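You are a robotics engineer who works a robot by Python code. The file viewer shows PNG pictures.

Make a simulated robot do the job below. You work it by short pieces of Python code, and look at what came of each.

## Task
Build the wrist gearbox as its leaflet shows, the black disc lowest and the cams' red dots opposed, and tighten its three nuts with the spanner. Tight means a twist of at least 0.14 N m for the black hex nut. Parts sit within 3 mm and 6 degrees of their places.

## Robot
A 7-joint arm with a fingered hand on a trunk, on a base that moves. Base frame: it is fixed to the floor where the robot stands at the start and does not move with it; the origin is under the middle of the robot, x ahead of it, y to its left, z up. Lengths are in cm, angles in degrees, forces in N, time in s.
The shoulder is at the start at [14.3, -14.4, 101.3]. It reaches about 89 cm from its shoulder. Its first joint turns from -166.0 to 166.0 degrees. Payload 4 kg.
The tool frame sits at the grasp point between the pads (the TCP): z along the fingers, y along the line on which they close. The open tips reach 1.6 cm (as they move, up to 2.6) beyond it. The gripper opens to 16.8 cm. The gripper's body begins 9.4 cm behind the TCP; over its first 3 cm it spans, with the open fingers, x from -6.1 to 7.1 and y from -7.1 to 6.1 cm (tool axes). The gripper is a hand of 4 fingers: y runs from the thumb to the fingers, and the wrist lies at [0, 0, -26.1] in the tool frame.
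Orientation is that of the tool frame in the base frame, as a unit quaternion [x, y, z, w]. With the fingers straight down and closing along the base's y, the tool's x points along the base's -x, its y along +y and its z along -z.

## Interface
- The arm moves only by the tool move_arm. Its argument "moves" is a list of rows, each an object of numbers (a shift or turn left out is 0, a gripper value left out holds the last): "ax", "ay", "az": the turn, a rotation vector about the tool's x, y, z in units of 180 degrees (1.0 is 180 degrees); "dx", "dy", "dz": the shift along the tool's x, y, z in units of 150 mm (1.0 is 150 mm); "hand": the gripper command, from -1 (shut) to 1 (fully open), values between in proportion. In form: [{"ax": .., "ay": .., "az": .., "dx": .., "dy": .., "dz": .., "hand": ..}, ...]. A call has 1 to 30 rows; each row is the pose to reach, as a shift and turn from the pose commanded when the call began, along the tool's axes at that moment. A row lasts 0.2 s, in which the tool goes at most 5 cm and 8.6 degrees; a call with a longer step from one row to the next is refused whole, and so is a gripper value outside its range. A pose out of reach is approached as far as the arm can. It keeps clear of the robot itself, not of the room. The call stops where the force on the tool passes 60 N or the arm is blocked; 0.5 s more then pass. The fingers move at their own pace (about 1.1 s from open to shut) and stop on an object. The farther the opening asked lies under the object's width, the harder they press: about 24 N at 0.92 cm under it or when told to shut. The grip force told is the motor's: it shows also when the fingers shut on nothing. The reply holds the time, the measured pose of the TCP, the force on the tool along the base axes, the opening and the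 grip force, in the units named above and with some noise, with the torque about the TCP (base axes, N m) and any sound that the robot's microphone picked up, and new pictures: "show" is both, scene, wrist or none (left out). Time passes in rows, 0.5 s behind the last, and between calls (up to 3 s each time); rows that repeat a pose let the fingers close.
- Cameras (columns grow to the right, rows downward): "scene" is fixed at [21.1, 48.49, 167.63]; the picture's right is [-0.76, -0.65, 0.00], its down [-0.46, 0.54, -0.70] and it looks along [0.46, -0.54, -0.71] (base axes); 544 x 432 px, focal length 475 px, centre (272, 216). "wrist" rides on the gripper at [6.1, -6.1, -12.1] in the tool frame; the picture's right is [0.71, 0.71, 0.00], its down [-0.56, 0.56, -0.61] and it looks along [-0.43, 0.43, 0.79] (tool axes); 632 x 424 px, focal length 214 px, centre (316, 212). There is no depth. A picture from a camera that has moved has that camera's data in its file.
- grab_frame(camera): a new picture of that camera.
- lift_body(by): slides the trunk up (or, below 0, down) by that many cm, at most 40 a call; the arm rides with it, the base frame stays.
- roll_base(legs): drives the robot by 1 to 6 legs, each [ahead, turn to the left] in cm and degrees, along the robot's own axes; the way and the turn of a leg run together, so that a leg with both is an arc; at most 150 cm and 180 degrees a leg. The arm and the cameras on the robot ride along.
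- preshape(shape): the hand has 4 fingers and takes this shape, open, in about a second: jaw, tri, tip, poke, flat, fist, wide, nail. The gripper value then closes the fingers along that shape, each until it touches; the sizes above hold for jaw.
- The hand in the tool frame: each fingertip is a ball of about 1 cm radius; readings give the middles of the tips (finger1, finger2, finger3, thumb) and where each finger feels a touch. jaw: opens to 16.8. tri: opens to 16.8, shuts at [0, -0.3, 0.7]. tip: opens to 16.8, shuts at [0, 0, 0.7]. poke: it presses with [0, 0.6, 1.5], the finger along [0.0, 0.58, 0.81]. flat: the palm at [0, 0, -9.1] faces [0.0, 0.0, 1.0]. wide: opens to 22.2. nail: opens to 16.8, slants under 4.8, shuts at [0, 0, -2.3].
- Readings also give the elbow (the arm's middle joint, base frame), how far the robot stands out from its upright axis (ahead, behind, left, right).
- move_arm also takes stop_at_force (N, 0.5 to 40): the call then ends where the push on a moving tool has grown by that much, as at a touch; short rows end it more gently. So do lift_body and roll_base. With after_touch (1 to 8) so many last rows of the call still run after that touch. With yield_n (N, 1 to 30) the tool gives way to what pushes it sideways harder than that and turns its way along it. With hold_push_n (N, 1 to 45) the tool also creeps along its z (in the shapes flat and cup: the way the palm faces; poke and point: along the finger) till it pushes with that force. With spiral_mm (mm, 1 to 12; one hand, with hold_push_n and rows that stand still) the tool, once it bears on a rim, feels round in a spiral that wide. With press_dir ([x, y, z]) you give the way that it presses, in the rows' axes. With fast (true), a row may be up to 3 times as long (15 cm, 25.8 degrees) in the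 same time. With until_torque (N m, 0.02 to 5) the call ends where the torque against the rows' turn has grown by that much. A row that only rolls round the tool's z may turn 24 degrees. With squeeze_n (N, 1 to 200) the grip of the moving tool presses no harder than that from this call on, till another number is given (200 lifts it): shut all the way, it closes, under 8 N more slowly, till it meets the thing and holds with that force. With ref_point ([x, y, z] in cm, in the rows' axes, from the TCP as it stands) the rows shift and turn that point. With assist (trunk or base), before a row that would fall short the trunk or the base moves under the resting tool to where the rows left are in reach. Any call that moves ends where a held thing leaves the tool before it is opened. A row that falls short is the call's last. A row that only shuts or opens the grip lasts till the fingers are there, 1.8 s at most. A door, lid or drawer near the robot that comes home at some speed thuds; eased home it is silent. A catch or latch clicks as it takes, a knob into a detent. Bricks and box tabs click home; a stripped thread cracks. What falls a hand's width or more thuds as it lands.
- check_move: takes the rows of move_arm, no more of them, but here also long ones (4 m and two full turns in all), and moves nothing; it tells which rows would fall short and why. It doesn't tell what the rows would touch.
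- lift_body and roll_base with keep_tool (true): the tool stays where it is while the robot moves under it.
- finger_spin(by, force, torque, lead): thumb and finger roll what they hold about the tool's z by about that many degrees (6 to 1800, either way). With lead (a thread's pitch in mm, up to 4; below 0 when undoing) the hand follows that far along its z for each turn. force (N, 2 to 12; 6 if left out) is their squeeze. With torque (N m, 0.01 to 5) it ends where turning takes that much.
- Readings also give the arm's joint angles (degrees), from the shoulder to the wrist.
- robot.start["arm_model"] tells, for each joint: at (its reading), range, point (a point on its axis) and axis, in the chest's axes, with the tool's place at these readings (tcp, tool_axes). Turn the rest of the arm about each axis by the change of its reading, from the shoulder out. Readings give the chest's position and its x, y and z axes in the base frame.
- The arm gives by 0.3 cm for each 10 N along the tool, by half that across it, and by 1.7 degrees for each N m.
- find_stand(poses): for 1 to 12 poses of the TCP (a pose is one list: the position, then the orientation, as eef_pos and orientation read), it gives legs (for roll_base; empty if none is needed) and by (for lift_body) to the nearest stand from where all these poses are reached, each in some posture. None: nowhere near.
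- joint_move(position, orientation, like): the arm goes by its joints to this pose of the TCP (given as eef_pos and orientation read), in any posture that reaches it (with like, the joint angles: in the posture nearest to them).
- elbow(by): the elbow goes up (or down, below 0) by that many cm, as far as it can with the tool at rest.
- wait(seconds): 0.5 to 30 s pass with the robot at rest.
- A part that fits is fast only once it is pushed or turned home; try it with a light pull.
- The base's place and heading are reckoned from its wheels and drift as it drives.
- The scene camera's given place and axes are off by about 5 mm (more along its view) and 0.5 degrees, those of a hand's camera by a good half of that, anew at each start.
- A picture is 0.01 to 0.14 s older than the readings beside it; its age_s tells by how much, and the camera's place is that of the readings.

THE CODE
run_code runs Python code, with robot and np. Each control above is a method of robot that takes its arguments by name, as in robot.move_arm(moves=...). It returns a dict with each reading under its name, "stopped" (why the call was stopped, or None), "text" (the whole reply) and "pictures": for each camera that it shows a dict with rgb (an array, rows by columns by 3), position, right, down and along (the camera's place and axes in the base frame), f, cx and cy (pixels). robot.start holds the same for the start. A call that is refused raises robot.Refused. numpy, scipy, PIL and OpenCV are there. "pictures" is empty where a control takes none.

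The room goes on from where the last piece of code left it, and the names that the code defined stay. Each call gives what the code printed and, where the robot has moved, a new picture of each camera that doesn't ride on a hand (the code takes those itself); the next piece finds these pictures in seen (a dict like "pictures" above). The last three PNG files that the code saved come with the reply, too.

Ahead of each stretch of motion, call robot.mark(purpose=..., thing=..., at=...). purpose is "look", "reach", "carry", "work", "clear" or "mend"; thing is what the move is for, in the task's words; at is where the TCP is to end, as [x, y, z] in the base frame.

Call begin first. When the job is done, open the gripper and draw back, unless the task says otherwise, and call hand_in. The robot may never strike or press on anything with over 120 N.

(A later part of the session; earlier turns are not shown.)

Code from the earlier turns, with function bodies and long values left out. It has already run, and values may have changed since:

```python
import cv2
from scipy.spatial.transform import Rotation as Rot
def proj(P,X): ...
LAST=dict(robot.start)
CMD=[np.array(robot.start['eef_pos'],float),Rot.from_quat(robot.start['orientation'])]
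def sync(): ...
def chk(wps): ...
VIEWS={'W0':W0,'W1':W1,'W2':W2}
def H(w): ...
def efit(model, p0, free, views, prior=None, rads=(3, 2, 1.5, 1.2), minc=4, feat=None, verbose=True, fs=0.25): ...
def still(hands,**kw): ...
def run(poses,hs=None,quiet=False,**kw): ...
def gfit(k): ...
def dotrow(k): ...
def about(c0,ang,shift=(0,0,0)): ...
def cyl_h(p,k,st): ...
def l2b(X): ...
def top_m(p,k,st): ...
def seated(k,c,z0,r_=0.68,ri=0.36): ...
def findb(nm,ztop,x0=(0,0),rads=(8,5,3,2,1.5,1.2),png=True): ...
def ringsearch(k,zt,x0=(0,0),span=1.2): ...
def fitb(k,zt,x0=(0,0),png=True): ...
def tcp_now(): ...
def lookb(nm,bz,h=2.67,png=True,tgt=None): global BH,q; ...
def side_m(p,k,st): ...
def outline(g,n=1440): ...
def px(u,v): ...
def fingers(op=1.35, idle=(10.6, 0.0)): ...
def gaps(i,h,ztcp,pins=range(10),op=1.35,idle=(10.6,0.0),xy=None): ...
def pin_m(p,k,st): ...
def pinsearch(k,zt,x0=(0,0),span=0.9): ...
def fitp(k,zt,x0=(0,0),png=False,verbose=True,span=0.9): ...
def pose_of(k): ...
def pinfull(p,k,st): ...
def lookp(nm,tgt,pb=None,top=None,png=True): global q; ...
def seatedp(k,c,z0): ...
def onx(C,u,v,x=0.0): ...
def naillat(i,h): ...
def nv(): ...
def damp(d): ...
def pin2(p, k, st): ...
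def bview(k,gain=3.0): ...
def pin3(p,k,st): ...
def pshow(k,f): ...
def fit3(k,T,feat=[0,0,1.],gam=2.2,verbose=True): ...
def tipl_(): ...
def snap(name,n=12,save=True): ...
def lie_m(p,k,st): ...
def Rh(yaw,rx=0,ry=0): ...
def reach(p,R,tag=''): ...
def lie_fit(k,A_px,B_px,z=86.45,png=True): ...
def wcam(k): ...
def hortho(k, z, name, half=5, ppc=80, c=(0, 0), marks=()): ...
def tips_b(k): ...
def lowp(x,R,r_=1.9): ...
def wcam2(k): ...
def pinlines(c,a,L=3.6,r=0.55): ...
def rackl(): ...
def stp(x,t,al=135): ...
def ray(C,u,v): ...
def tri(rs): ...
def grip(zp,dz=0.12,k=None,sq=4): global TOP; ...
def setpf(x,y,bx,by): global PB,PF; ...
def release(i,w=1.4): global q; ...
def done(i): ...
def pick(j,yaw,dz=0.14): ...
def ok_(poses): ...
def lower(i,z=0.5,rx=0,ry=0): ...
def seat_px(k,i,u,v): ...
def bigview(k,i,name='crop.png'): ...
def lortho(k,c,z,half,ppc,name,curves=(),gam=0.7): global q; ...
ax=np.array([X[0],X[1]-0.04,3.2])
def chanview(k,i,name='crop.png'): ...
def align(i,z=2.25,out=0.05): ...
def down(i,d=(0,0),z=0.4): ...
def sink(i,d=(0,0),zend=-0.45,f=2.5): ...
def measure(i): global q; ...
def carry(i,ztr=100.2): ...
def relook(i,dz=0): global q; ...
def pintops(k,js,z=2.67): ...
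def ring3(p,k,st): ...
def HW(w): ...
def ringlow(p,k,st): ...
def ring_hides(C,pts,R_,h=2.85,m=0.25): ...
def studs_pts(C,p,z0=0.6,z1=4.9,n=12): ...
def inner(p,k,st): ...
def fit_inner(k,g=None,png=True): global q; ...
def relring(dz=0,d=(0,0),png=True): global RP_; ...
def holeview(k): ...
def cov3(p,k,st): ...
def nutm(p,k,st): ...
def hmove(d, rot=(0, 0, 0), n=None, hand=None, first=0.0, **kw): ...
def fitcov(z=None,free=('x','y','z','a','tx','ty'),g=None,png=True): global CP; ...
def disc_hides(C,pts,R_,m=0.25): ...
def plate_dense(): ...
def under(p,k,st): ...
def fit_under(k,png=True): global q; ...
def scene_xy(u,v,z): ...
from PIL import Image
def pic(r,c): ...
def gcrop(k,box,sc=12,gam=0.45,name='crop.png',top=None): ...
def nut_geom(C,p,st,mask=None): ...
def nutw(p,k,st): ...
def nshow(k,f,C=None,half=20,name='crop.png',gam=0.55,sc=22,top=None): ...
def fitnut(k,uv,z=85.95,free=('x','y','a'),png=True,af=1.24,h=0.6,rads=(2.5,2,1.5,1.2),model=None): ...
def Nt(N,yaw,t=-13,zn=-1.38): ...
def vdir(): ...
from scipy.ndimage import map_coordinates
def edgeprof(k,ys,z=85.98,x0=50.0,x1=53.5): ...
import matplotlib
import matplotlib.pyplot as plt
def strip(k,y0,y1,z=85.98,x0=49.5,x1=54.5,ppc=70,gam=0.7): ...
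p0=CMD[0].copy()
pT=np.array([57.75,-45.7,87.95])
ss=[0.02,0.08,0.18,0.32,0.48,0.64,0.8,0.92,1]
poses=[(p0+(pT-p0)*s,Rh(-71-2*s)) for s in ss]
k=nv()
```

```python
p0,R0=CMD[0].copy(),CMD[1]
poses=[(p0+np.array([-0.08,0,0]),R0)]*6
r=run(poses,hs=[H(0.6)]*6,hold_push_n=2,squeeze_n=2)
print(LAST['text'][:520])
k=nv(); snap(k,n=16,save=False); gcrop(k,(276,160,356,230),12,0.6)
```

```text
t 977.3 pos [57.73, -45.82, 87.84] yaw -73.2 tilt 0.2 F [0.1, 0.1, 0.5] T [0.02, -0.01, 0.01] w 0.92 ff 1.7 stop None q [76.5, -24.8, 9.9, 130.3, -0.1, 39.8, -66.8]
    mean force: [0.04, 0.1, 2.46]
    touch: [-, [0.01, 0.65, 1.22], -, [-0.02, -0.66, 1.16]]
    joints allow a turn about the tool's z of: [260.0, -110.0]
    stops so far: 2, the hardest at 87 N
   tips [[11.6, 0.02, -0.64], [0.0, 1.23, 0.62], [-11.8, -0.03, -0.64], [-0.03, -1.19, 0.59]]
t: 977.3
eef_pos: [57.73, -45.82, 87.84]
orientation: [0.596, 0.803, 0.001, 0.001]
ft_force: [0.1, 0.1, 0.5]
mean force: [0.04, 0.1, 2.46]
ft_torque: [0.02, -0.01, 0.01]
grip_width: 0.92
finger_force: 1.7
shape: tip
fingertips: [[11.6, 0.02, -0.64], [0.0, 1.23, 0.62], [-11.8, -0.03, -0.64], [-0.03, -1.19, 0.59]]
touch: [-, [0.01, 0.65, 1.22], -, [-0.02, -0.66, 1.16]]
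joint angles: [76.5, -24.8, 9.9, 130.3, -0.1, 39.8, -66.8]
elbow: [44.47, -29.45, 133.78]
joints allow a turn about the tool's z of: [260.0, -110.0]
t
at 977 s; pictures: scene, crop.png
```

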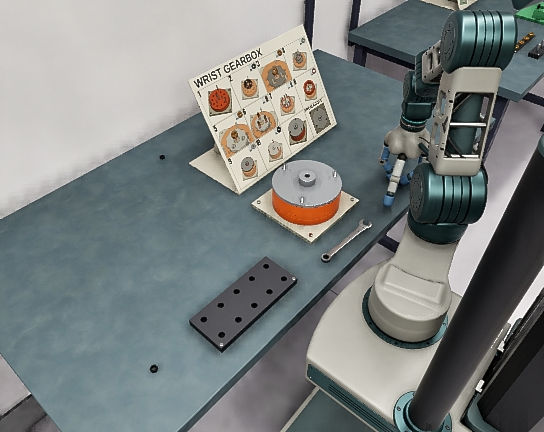

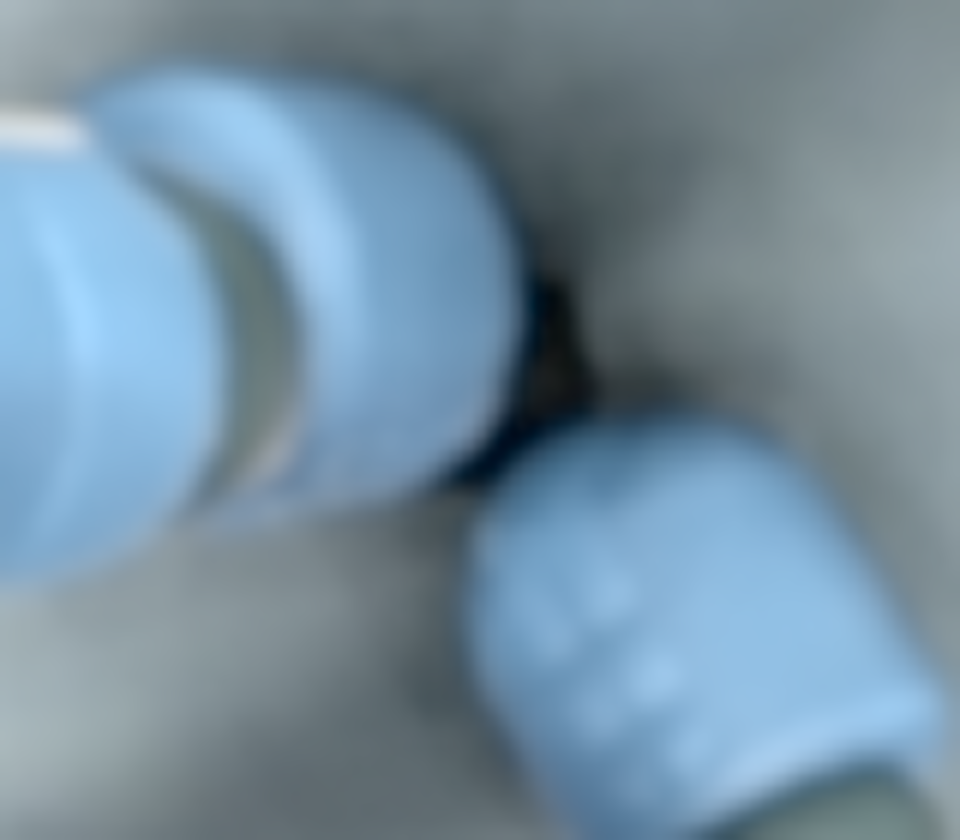

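```python
robot.mark(purpose='carry', thing='black hex nut', at=[51.95,-45.8,87.8])
sync(); p0=CMD[0].copy(); pT=np.array([52.0,-45.8,87.80])
ss=[0.03,0.1,0.2,0.32,0.44,0.56,0.68,0.79,0.88,0.95,0.99,1]
poses=[(p0+(pT-p0)*s,Rh(-73.2+(-90.7+73.2)*min(1,s*1.25))) for s in ss]
r=run(poses,hs=[H(0.6)]*len(poses))
k=nv(); snap(k,n=20,save=False); gcrop(k,(266,140,366,240),10,0.6)
print(pose_of(k)[0], tips_b(k)[[1,3]])
Image.fromarray(strip(k,-53,-38)).save('p.png')
```

```text
t 980.0 pos [52.08, -45.7, 87.74] yaw -90.8 tilt 0.1 F [0.4, -0.9, 3.0] T [0.02, -0.03, -0.04] w 0.91 ff 2.0 stop None q [79.8, -20.5, 4.5, 137.7, 0.0, 37.7, -56.8]
    touch: [-, [0.01, 0.69, 1.04], -, [-0.04, -0.63, 1.14]]
    joints allow a turn about the tool's z of: [250.0, -120.0]
    stops so far: 2, the hardest at 87 N
   tips [[11.6, 0.02, -0.64], [0.0, 1.23, 0.62], [-11.49, -0.01, -0.53], [-0.03, -1.19, 0.59]]
[ 52.16 -45.67  87.81] [[ 53.39 -45.69  87.19]
 [ 50.97 -45.68  87.22]]
at 980 s; pictures: scene, crop.png, p.png
```

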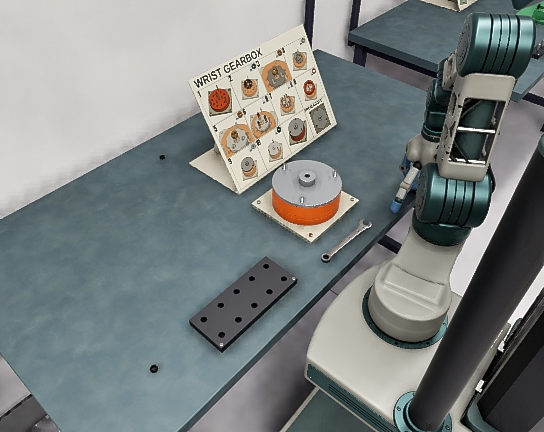

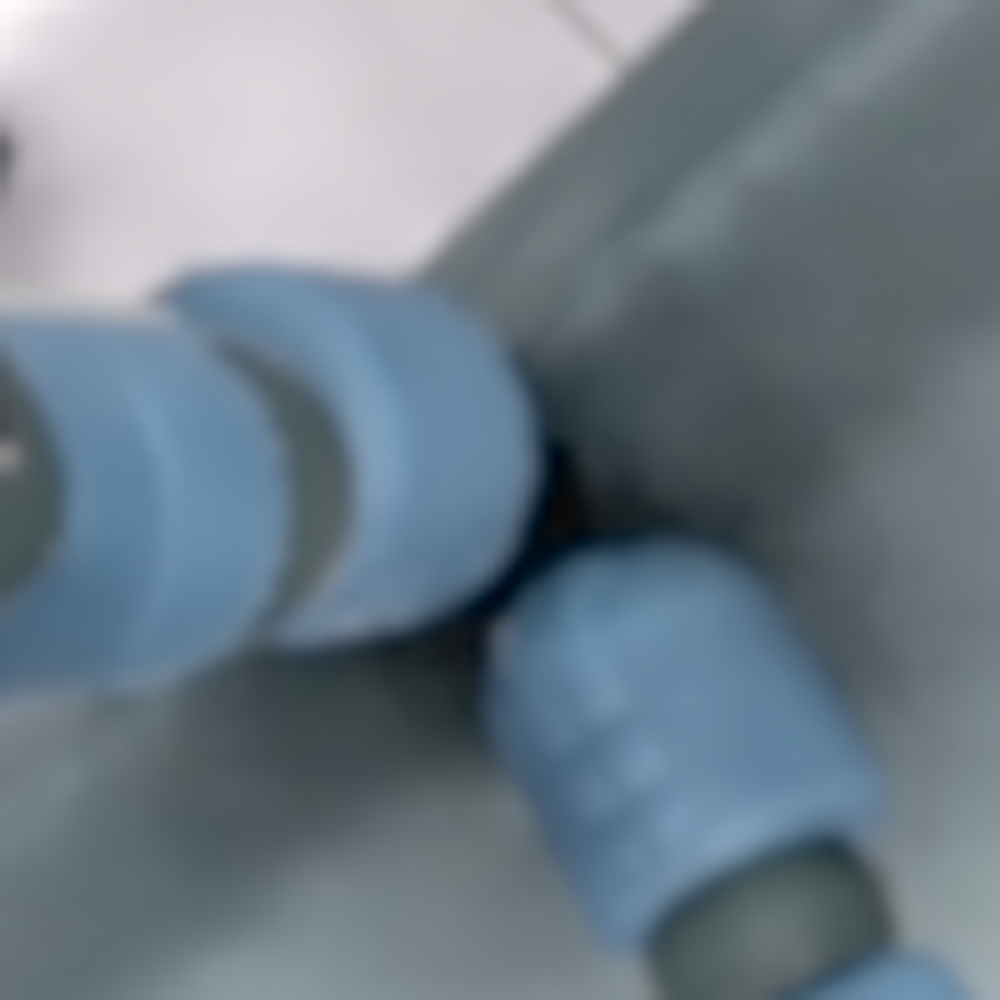

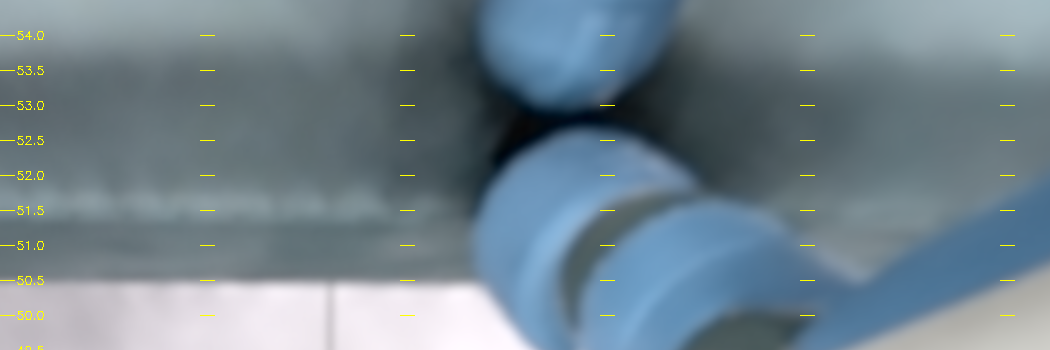

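```python
p0=CMD[0].copy()
r=run([(p0+[-0.12,0,0],Rh(-90.7)),(p0+[-0.24,0,0],Rh(-90.7))],hs=[H(0.6)]*2)
k=nv(); snap(k,n=12,save=False); pa=pose_of(k)[0]; print(pa)
def Pc(c,yaw,rho,zc=0.65):
    R=Rh(yaw,rho,0); return (np.array(c,float)-R.apply([0,0,zc]),R)
```

```text
t 980.6 pos [51.92, -45.67, 87.63] yaw -90.8 tilt 0.1 F [0.5, -0.3, 3.1] T [0.01, -0.01, 0.03] w 0.92 ff 1.9 stop None q [80.0, -20.4, 4.4, 137.9, 0.0, 37.7, -57.1]
    touch: [-, [0.05, 0.64, 1.09], -, [0.0, -0.57, 1.1]]
    joints allow a turn about the tool's z of: [250.0, -120.0]
    stops so far: 2, the hardest at 87 N
   tips [[11.6, 0.02, -0.64], [0.0, 1.23, 0.62], [-11.49, -0.01, -0.53], [-0.03, -1.19, 0.59]]
[ 51.9  -45.62  87.68]
at 981 s; pictures: scene
```

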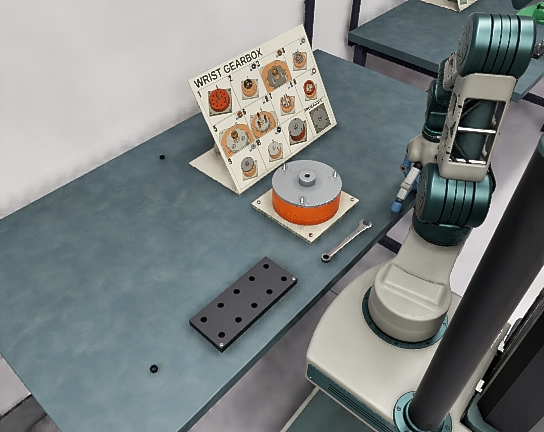

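```python
robot.mark(purpose='reach', thing='black hex nut', at=[51.65,-45.6,87.0])
p0=CMD[0].copy()
poses=[(p0,Rh(-90.7)),(p0+[0.05,0,0.05],Rh(-90.7))]
for rho in (2,7,13,19,24,26):
    zc=86.45+1.8*(np.sin(np.radians(26))-np.sin(np.radians(rho)))
    poses.append(Pc([51.9,-45.68,zc],-90.7,rho))
print(np.round([p for p,_ in poses],2))
r=run(poses,hs=[H(1.8)]*len(poses),squeeze_n=200)
k=nv(); snap(k,n=20,save=False); gcrop(k,(266,150,366,250),10,0.6)
print(pose_of(k)[0], tips_b(k))
Image.fromarray(strip(k,-53,-38)).save('p.png')
```

```text
[[ 51.76 -45.8   87.8 ]
 [ 51.81 -45.8   87.85]
 [ 51.88 -45.68  87.83]
 [ 51.82 -45.68  87.66]
 [ 51.75 -45.68  87.47]
 [ 51.69 -45.68  87.27]
 [ 51.64 -45.68  87.1 ]
 [ 51.62 -45.68  87.03]]
t 983.3 pos [51.84, -45.5, 87.02] yaw -90.4 tilt 25.6 F [0.1, -0.3, 0.1] T [0.02, -0.01, 0.0] w 1.84 ff 0.1 stop None q [99.4, -19.6, 7.8, 145.8, -26.3, 18.4, -67.4]
    joints allow a turn about the tool's z of: [240.0, -110.0]
    stops so far: 2, the hardest at 87 N
   tips [[12.42, 0.03, -1.21], [-0.05, 1.93, 0.57], [-12.47, 0.08, -1.17], [0.01, -1.86, 0.68]]
[ 51.83 -45.51  86.96] [[ 51.45 -33.08  88.05]
 [ 53.81 -45.58  87.29]
 [ 51.27 -57.97  88.06]
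 [ 50.45 -45.49  85.54]]
at 983 s; pictures: scene, crop.png, p.png
```

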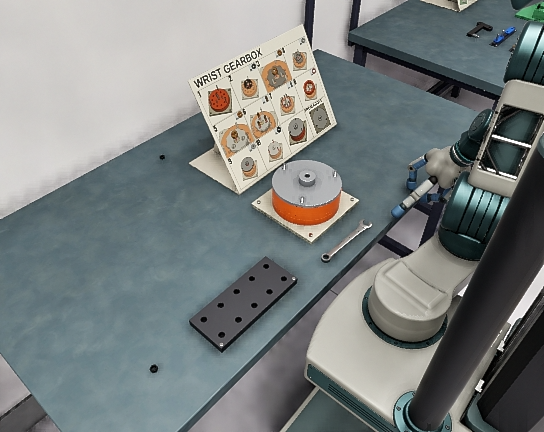

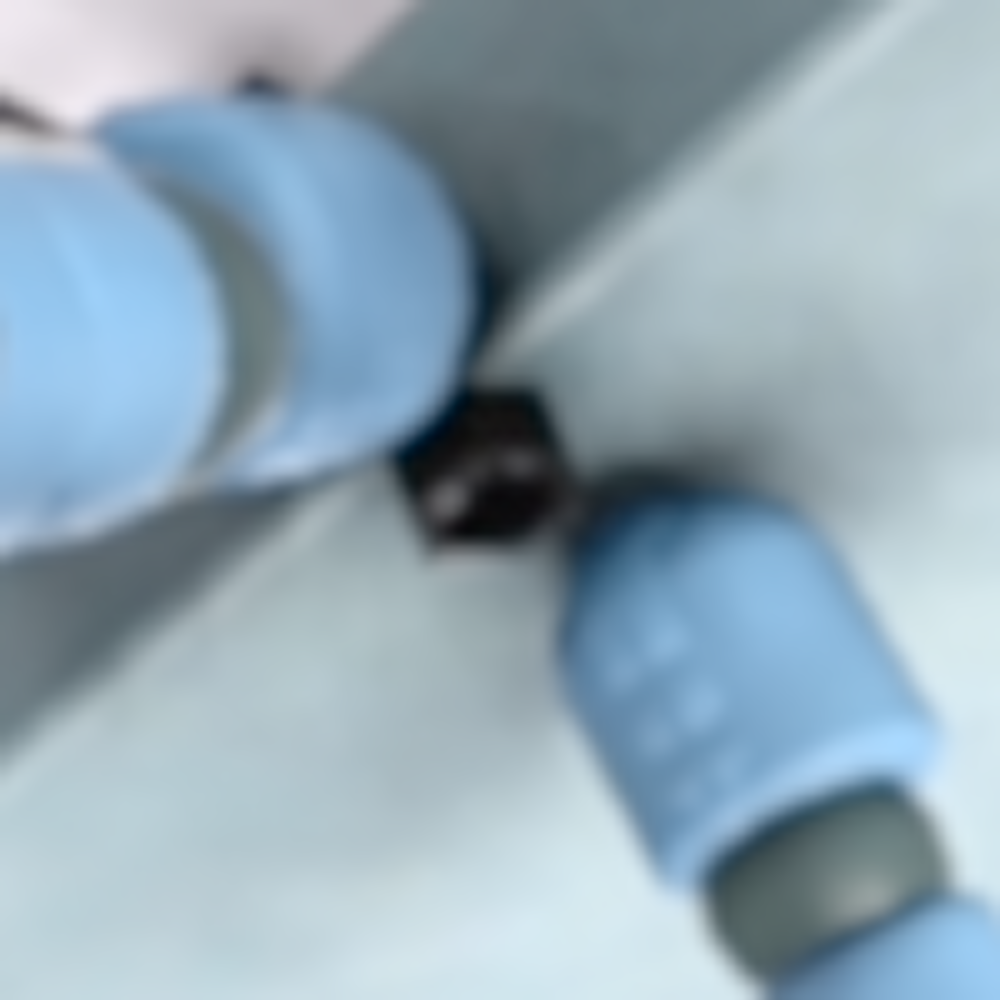

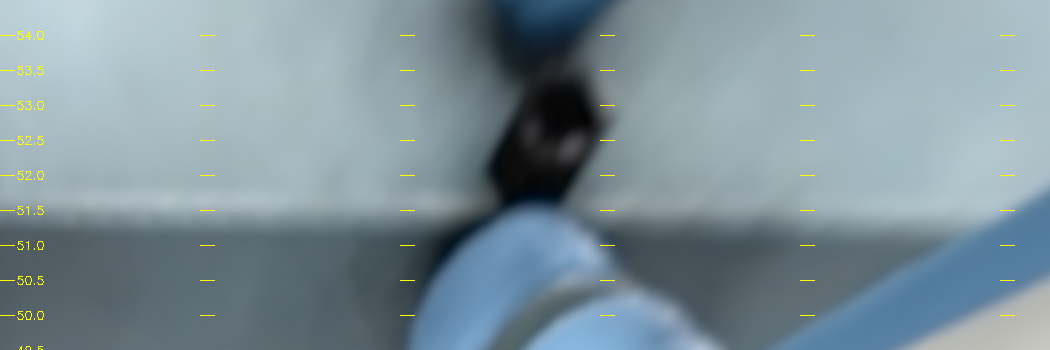

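```python
def blue(k):
    im=VIEWS[k]['rgb'].astype(float)
    m=((im[...,2]-im[...,0])>0.33*im[...,2])&(im[...,2]>22)
    return cv2.dilate(m.astype(np.uint8),np.ones((5,5),np.uint8))>0
def nutwm(p,k,st):
    def mk_(C,pts):
        uv=np.round(proj(C,pts)).astype(int); return ~blue(k)[uv[:,1],uv[:,0]]
    return nut_geom(wcam(k),p,st,mk_)
for z in (85.85,85.95):
    f=efit(nutwm,dict(x=52.05,y=-45.65,z=z,a=29,af=1.28,h=0.65),('x','y','a','af'),[k],rads=(2,1.5,1.2),minc=2)
nshow(k,f)
C=wcam(k); print(np.round(C['position'],2))
Image.fromarray(strip(k,-53,-38,z=85.95,x0=48.0,x1=53)).save('p.png')
```

```text
x=52.066(0.018) y=-45.592(0.011) a=31.143(2.520) af=1.234(0.015) | n [16] rms 0.13
x=51.941(0.018) y=-45.520(0.011) a=30.993(2.511) af=1.219(0.015) | n [16] rms 0.13
[ 41.13 -39.29  95.19]
at 983 s; pictures: crop.png, p.png
```

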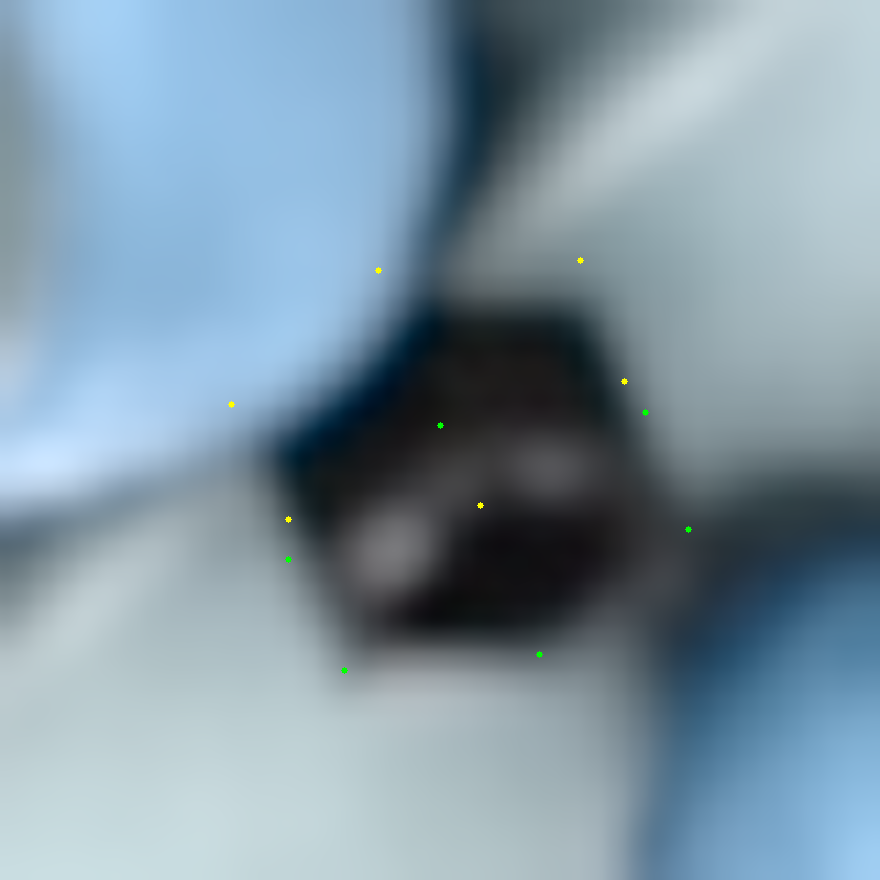

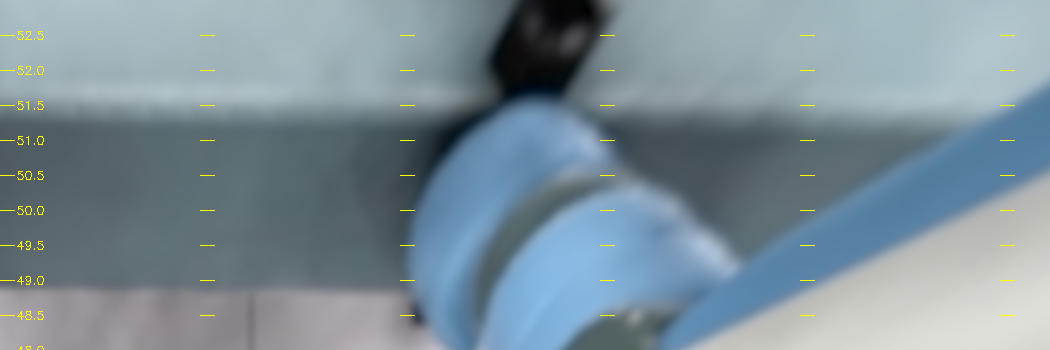

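```python
p0,R0=CMD[0].copy(),CMD[1]
r=run([(p0+[-0.08,0,-0.05],R0),(p0+[-0.15,0,-0.1],R0)],hs=[H(1.8)]*2,quiet=True)
k=nv(); snap(k,n=12,save=False); tb=tips_b(k); mid=tb[[1,3]].mean(0)
f=efit(nutwm,dict(x=52.0,y=-45.55,z=85.92,a=31,af=1.23,h=0.65),('x','y'),[k],rads=(2,1.5,1.2),minc=2)
dd=mid-np.array([f['x'],f['y'],85.92+0.325]); al=dd@[0.9,0,0.436]; uu=dd@[-0.436,0,0.9]
print(mid, 'along',al,'u',uu,'side',dd[1], LAST.get('touch'), LAST['ft_force'])
if abs(al)<0.15 and abs(uu)<0.12 and abs(dd[1])<0.15:
    r=still([-1]*4,squeeze_n=3)
    k=nv(); snap(k,n=20,save=False); gcrop(k,(276,160,356,240),12,0.6); print(tips_b(k))
```

```text
x=51.888(0.017) y=-45.545(0.011) | n [17] rms 0.20
[ 51.88 -45.44  86.25] along 0.0005229559108811086 u 0.00917633193414477 side 0.10161108459377033 None [0.1, -0.4, 0.3]
t 985.6 pos [51.55, -45.52, 87.02] yaw -90.5 tilt 25.9 F [-0.5, -0.4, 4.0] T [0.01, -0.06, -0.01] w 0.81 ff 2.8 stop None q [103.2, -25.3, 8.7, 144.9, -26.2, 17.5, -65.6]
    mean force: [-0.05, 0.15, 3.26]
    touch: [-, [0.14, 1.32, 1.65], -, [-0.05, -0.81, 1.0]]
    joints allow a turn about the tool's z of: [240.0, -110.0]
    stops so far: 2, the hardest at 87 N
[[ 51.35 -33.53  87.71]
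 [ 53.05 -45.45  86.95]
 [ 51.09 -57.24  87.71]
 [ 50.43 -45.49  85.71]]
at 986 s; pictures: scene, crop.png
```

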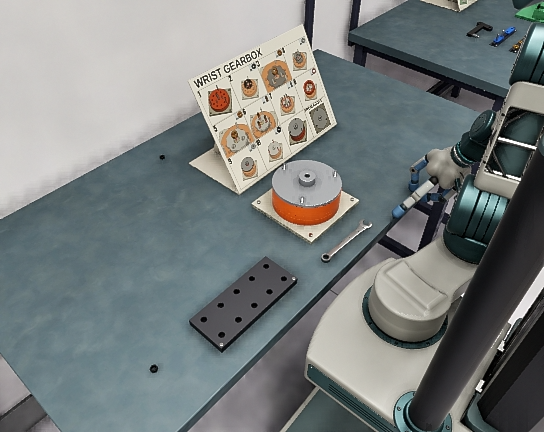

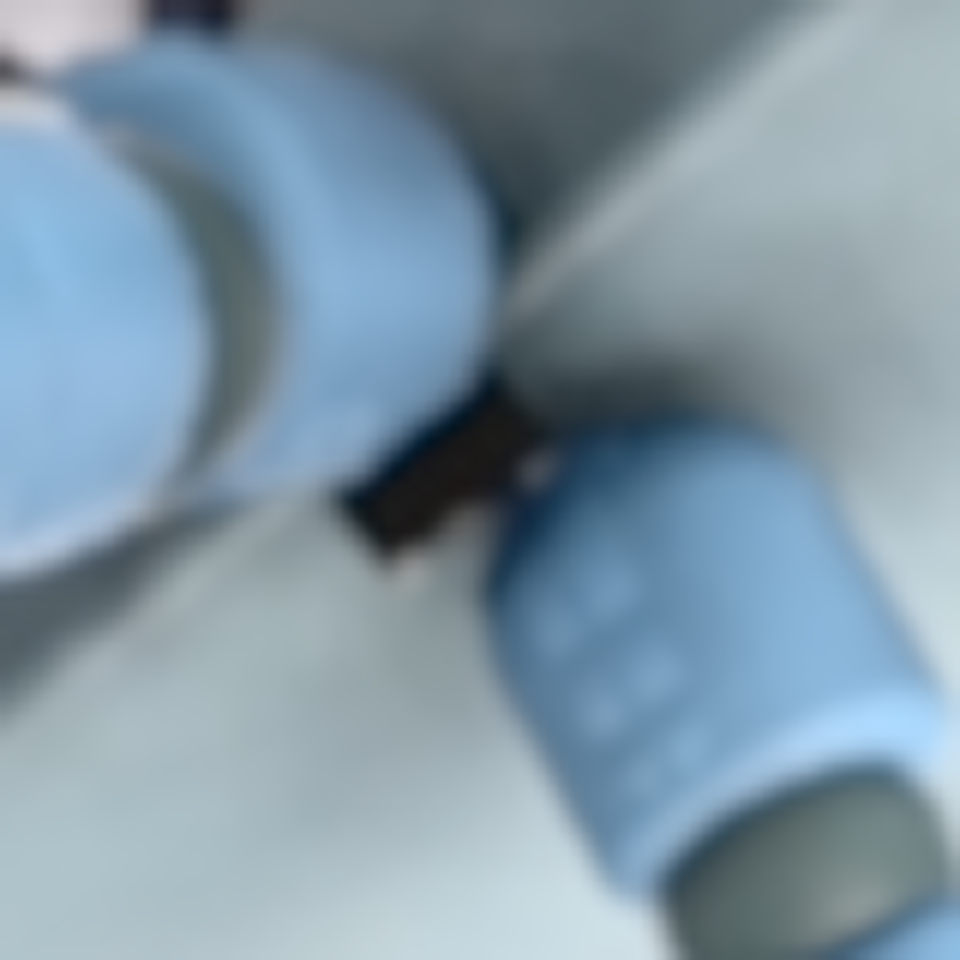

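```python
snap(k,n=40,save=False)
print(VIEWS[k]['rd']['fingertips'], VIEWS[k]['rd'].get('touch'), VIEWS[k]['rd']['grip_width'], pose_of(k)[0])
gcrop(k,(296,182,336,214),25,0.5,name='crop.png',top=120)
for ty in (20,35,50):
    f=efit(nutwm,dict(x=51.95,y=-45.55,z=86.3,a=31,af=1.23,h=0.62,tx=0,ty=ty),('x','y','ty'),[k],rads=(2,1.5,1.2),minc=2)
nshow(k,f,name='c2.png',top=120)
```

```text
[[11.96, 0.01, -0.77], [0.06, 1.31, 0.72], [-11.75, -0.01, -0.75], [0.0, -1.58, 0.69]] [None, [0.14, 1.32, 1.65], None, [-0.05, -0.81, 1.0]] 0.81 [ 51.55 -45.5   87.02]
Traceback (most recent call last):
  File "code603", line 6, in <module>
    f=efit(nutwm,dict(x=51.95,y=-45.55,z=86.3,a=31,af=1.23,h=0.62,tx=0,ty=ty),('x','y','ty'),[k],rads=(2,1.5,1.2),minc=2)
  File "code15", line 61, in efit
    sol=least_squares(res,[p[n] for n in free],diff_step=None,method='lm' if len(free)>0 else 'trf')
ValueError: Method 'lm' doesn't work when the number of residuals is less than the number of variables.
at 986 s; pictures: crop.png
```

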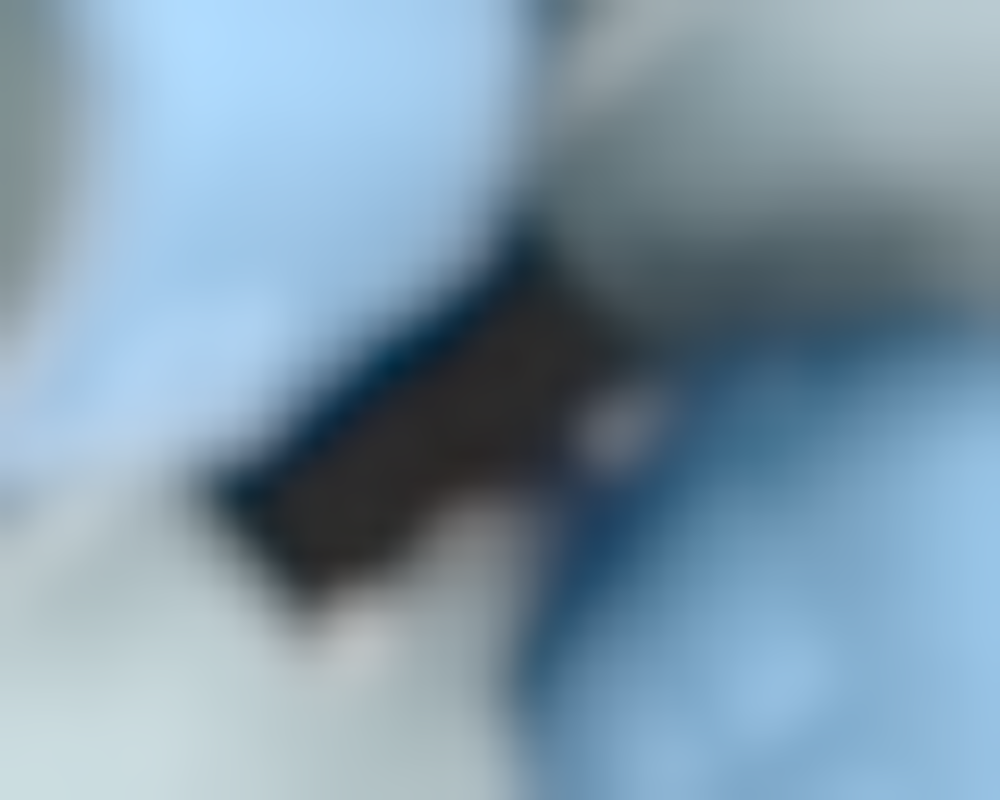

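```python
def nwire(k,fs,box,sc=14,gam=0.5,top=130,name='crop.png',C=None):
    P=VIEWS[k]; C=C or wcam(k); outs=[]
    im0=np.clip(P['rgb'][box[1]:box[3],box[0]:box[2]].astype(float)/top,0,1)**gam*255
    im0=cv2.resize(im0,None,fx=sc,fy=sc,interpolation=cv2.INTER_CUBIC).clip(0,255).astype(np.uint8)
    for f in fs:
        im=im0.copy()
        if f is not None:
            Rm_=Rot.from_rotvec(np.radians([f.get('tx',0),f.get('ty',0),0])).as_matrix(); U=[]
            for zz in (0,f['h']):
                pts=np.array([[f['af']/np.sqrt(3)*np.cos(np.radians(f['a']+60*i)),f['af']/np.sqrt(3)*np.sin(np.radians(f['a']+60*i)),zz] for i in range(6)])@Rm_.T+[f['x'],f['y'],f['z']]
                U.append(((proj(C,pts)-box[:2]+0.5)*sc).astype(np.int32))
            cv2.polylines(im,[U[0]],True,(255,255,0),1); cv2.polylines(im,[U[1]],True,(0,255,0),1)
            for a,b in zip(*U): cv2.line(im,tuple(map(int,a)),tuple(map(int,b)),(255,0,0),1)
        outs.append(im)
    while len(outs)%2: outs.append(im0)
    Image.fromarray(np.vstack([np.hstack(outs[i:i+2]) for i in range(0,len(outs),2)])).save(name)
def tilted(ty,xp=52.5):
    t=np.radians(ty); return dict(x=xp-0.62*np.cos(t),y=-45.55,z=85.92+0.62*np.sin(t),a=31,af=1.25,h=0.62,ty=ty)
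nwire(k,[None,tilted(0),tilted(15,52.3),tilted(30,52.1)],(296,182,336,214))
```

```text
at 986 s; pictures: crop.png
```

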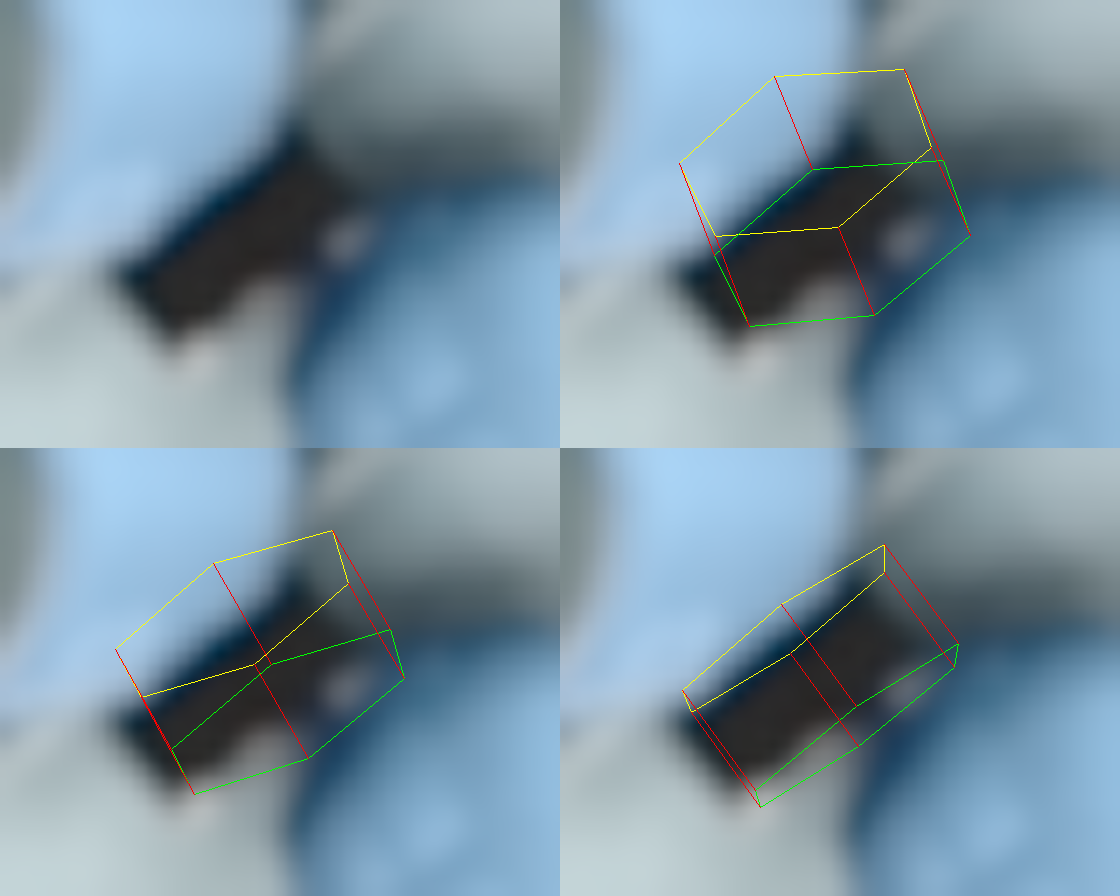

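```python
robot.mark(purpose='mend', thing='black hex nut', at=[51.5,-45.55,86.8])
print(CMD[0]); p0,R0=CMD[0].copy(),CMD[1]
chk([Pc([51.9,-45.6,86.1],-90.7,35)])
r=run([(p0+[0.06,0,0.02],R0)]*2,hs=[H(1.45)]*2,squeeze_n=200)
k=nv(); snap(k,n=30,save=False); print(tips_b(k)[[1,3]])
nwire(k,[None,tilted(0,52.1),tilted(12,52.1),tilted(24,52.1)],(296,182,336,214))
```

```text
[ 51.47 -45.68  86.93]
every row is in reach
fingertips at the last pose, as now bent (base frame): [[51.3, -33.6, 87.2], [53.1, -45.5, 86.7], [51.1, -57.2, 87.1], [50.8, -45.5, 85.2]]
t 987.3 pos [51.55, -45.57, 86.82] yaw -90.5 tilt 25.9 F [-0.5, 0.4, 0.5] T [0.04, -0.01, 0.01] w 1.47 ff 0.1 stop None q [103.0, -25.3, 9.1, 144.9, -26.1, 17.1, -65.7]
    touch: [-, [0.39, 1.79, 1.84], -, [0.02, -0.91, 0.93]]
    joints allow a turn about the tool's z of: [240.0, -110.0]
    stops so far: 2, the hardest at 87 N
   tips [[12.36, 0.01, -1.29], [0.06, 1.78, 0.71], [-12.28, 0.03, -1.22], [-0.01, -1.71, 0.68]]
[[ 53.44 -45.49  86.94]
 [ 50.29 -45.53  85.44]]
at 987 s; pictures: scene, crop.png
```

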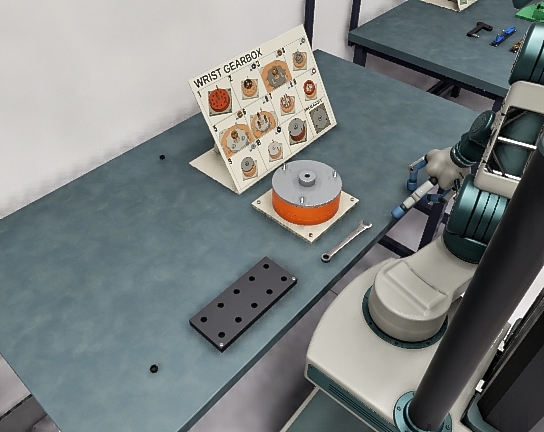

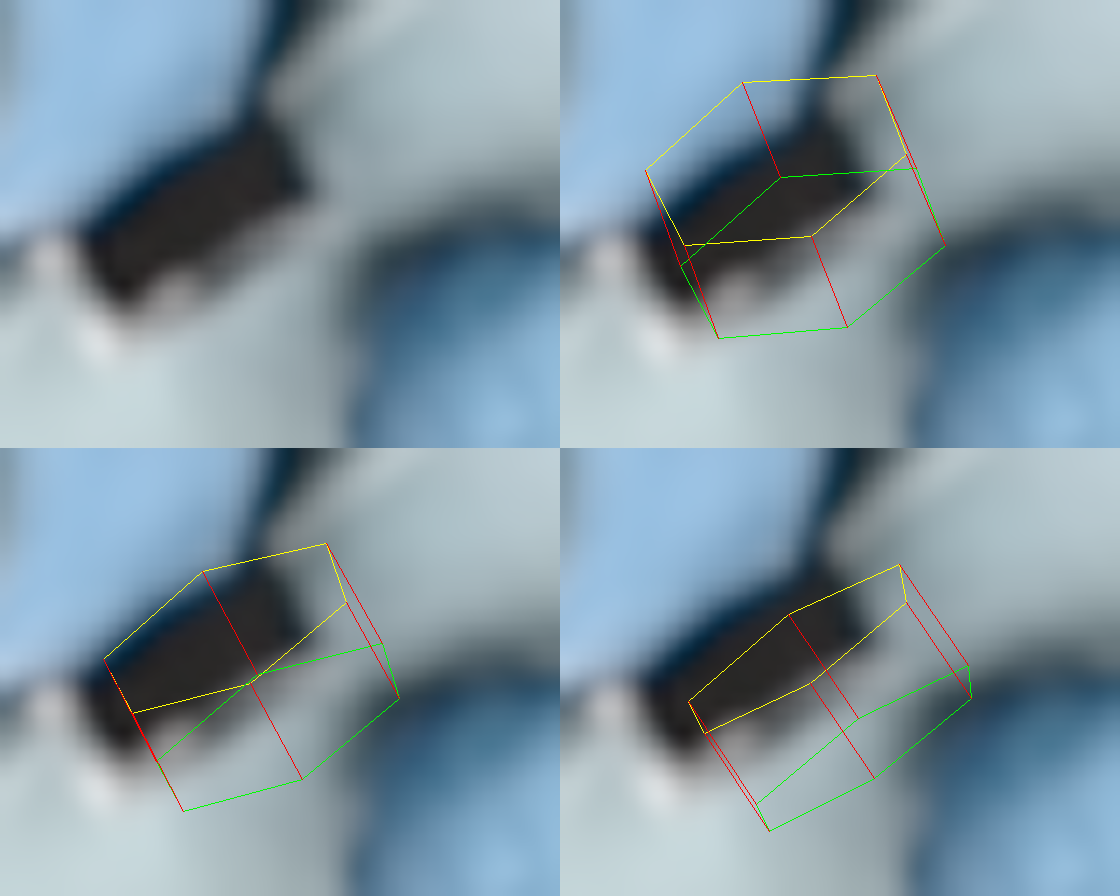

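```python
snap(k,n=60,save=False)
def nut_tilt(p):
    t=np.radians(p['ty']); return dict(x=p['p']-0.64*np.cos(t),y=p['y'],z=p['zb']+0.64*np.sin(t),a=p['a'],af=p['af'],h=p['h'],ty=p['ty'],tx=0)
def nut_side(p,k,st):
    q_=nut_tilt(p); C=wcam(k)
    Rm_=Rot.from_rotvec(np.radians([0,q_['ty'],0])).as_matrix(); c=np.array([q_['x'],q_['y'],q_['z']]); R_=q_['af']/np.sqrt(3)
    V=np.array([[R_*np.cos(np.radians(q_['a']+60*i)),R_*np.sin(np.radians(q_['a']+60*i)),0] for i in range(7)])
    if st is None:
        o=Rm_.T@(C['position']-c); st=dict(front=[float(((V[j]+V[j+1])/2)@(o-(V[j]+V[j+1])/2))>0 for j in range(6)])
    P_=[];T_=[]
    for j in range(6):
        if st['front'][j]:
            e=V[j]+np.linspace(0.15,0.85,5)[:,None]*(V[j+1]-V[j])
            P_.append(e+[0,0,q_['h']]); T_.append(np.tile((V[j+1]-V[j])/R_,(5,1)))
        if st['front'][j]!=st['front'][j-1]:
            P_.append(V[j]+np.linspace(0.3,0.8,5)[:,None]*[0,0,q_['h']]); T_.append(np.tile([0,0,1.],(5,1)))
    pts=np.vstack(P_)@Rm_.T+c; tan=np.vstack(T_)@Rm_.T
    return C,pts,tan,np.ones(len(pts),bool),st
fs=[]
for ty in (10,20,30):
    f=efit(nut_side,dict(p=51.8,y=-45.55,zb=85.95,a=31,af=1.25,h=0.6,ty=ty),('p','y'),[k],rads=(3,2,1.5,1.2),minc=3); fs.append(nut_tilt(f))
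f=efit(nut_side,dict(f),('p','y','ty','a'),[k],rads=(2,1.5,1.2),minc=3); fs.append(nut_tilt(f))
nwire(k,fs,(292,180,332,212),top=170)
gcrop(k,(286,172,342,216),18,0.8,name='c2.png',top=170)
```

```text
p=52.063(0.016) y=-45.778(0.011) | n [20] rms 0.27
p=51.702(0.012) y=-45.622(0.008) | n [23] rms 0.16
p=51.907(0.021) y=-45.668(0.016) | n [15] rms 0.33
p=51.540(0.076) y=-45.608(0.018) ty=46.312(2.717) a=34.550(1.600) | n [20] rms 0.29
at 987 s; pictures: crop.png, c2.png
```

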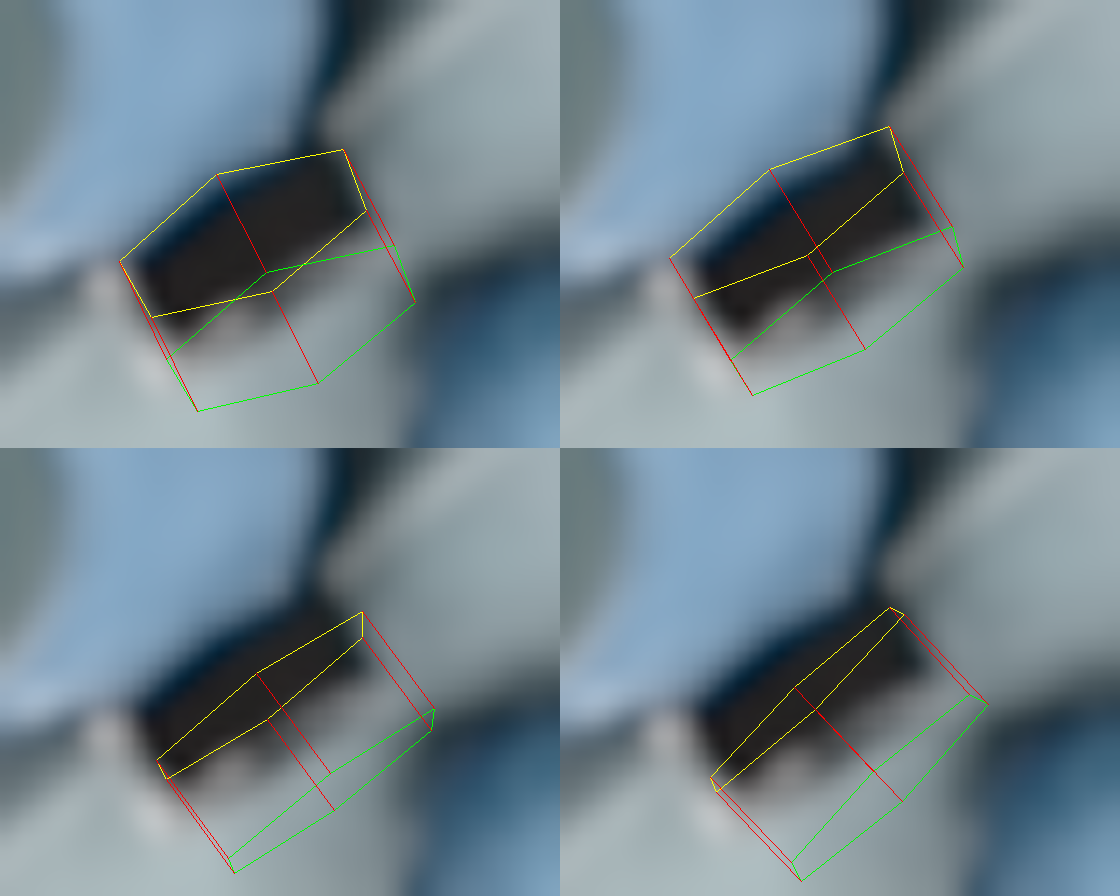

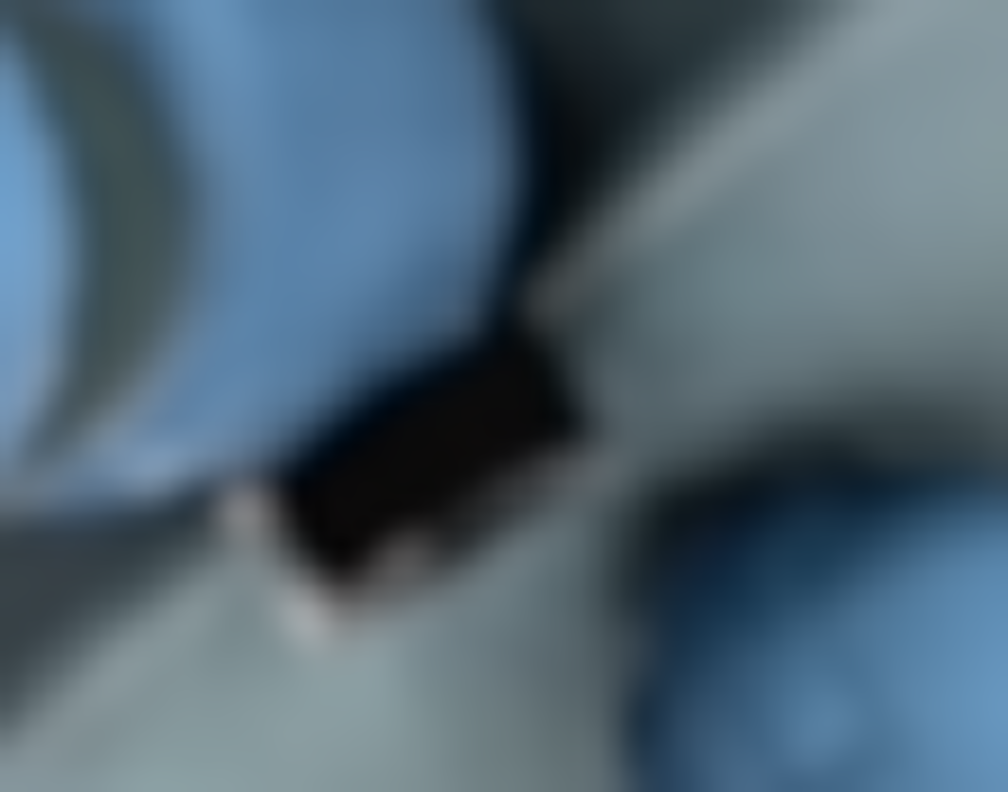

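```python
TH=np.array([0,-1.71,0.68])
def Pt(xz,rho,y=-45.68,th=None,yaw=-90.7):
    R=Rh(yaw,rho,0); return (np.array([xz[0],y,xz[1]])-R.apply(TH if th is None else th),R)
print('cmd thumb', CMD[0]+CMD[1].apply(TH), 'meas', tips_b(k)[3])
c0=(CMD[0]+CMD[1].apply(TH))[[0,2]]
poses=[Pt(c0+[0.03+0.04*s,0.6*s],26-9*s) for s in (0.1,0.25,0.45,0.65,0.85,1)]
r=run(poses,hs=[H(1.45)]*len(poses))
k=nv(); snap(k,n=30,save=False); print(tips_b(k)[[1,3]])
gcrop(k,(286,172,346,222),16,0.7,top=170)
```

```text
cmd thumb [ 50.29 -45.66  85.59] meas [ 50.29 -45.53  85.44]
t 989.0 pos [51.92, -45.56, 87.09] yaw -90.7 tilt 16.8 F [-0.8, 0.3, -0.2] T [0.01, -0.01, -0.02] w 1.55 ff 0.0 stop None q [105.3, -40.5, 7.9, 138.8, -16.3, 24.4, -54.5]
    touch: [-, -, -, [-0.01, -0.91, 1.01]]
    joints allow a turn about the tool's z of: [250.0, -120.0]
    stops so far: 2, the hardest at 87 N
   tips [[12.36, 0.01, -1.29], [0.0, 1.6, 0.58], [-12.28, 0.03, -1.22], [-0.01, -1.71, 0.68]]
[[ 53.6  -45.58  87.06]
 [ 50.46 -45.55  86.  ]]
at 989 s; pictures: scene, crop.png
```

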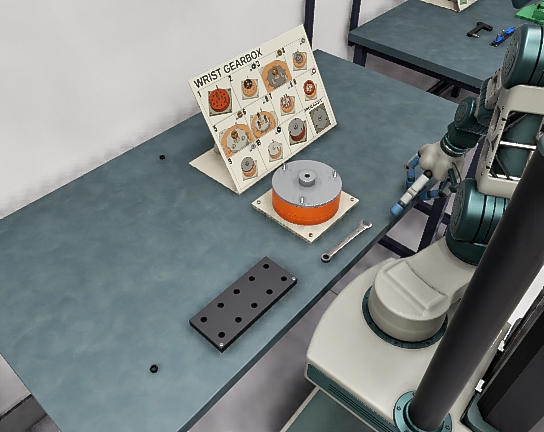

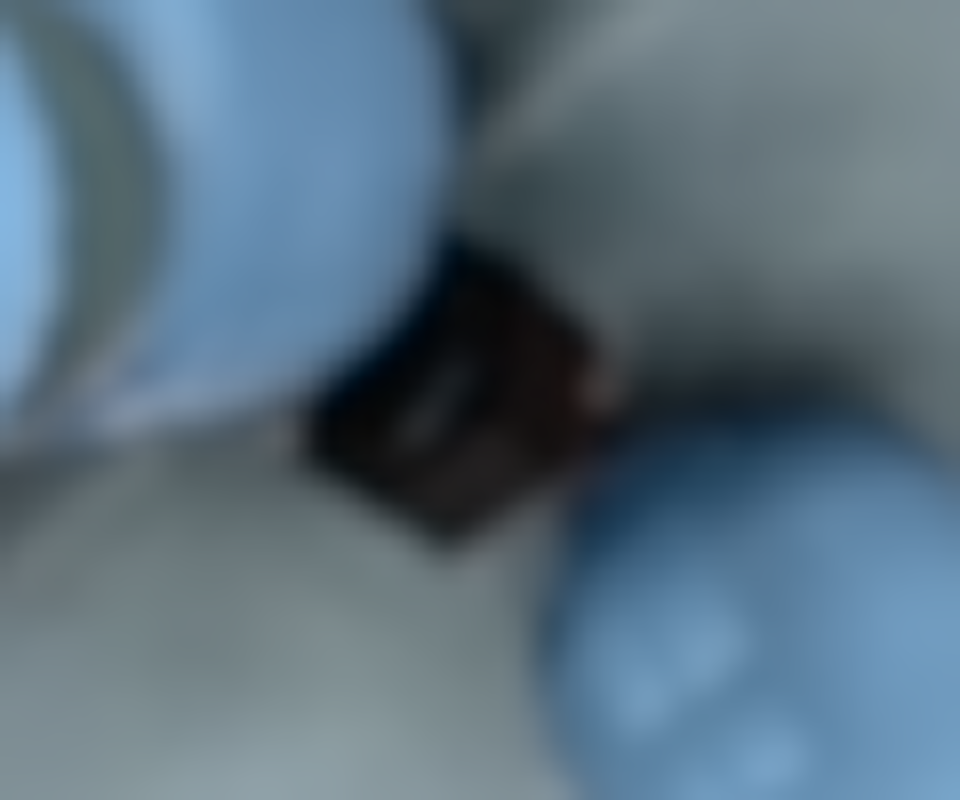

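```python
fs=[]
for x0 in (51.5,51.7):
    f=efit(nutwm,dict(x=x0,y=-45.6,z=86.58,a=30,af=1.25,h=0.6,ty=90,tx=0),('x','y'),[k],rads=(3,2,1.5,1.2),minc=2); fs.append(f)
f=efit(nutwm,dict(f),('x','y','h','af'),[k],rads=(2,1.5,1.2),minc=2); fs.append(f)
nwire(k,[None]+fs,(296,178,336,212),top=150)
```

```text
x=51.400(0.016) y=-45.519(0.009) | n [17] rms 0.24
x=51.586(0.014) y=-45.536(0.009) | n [21] rms 0.26
x=51.599(0.017) y=-45.531(0.008) h=0.504(0.034) af=1.222(0.014) | n [21] rms 0.21
at 989 s; pictures: crop.png
```

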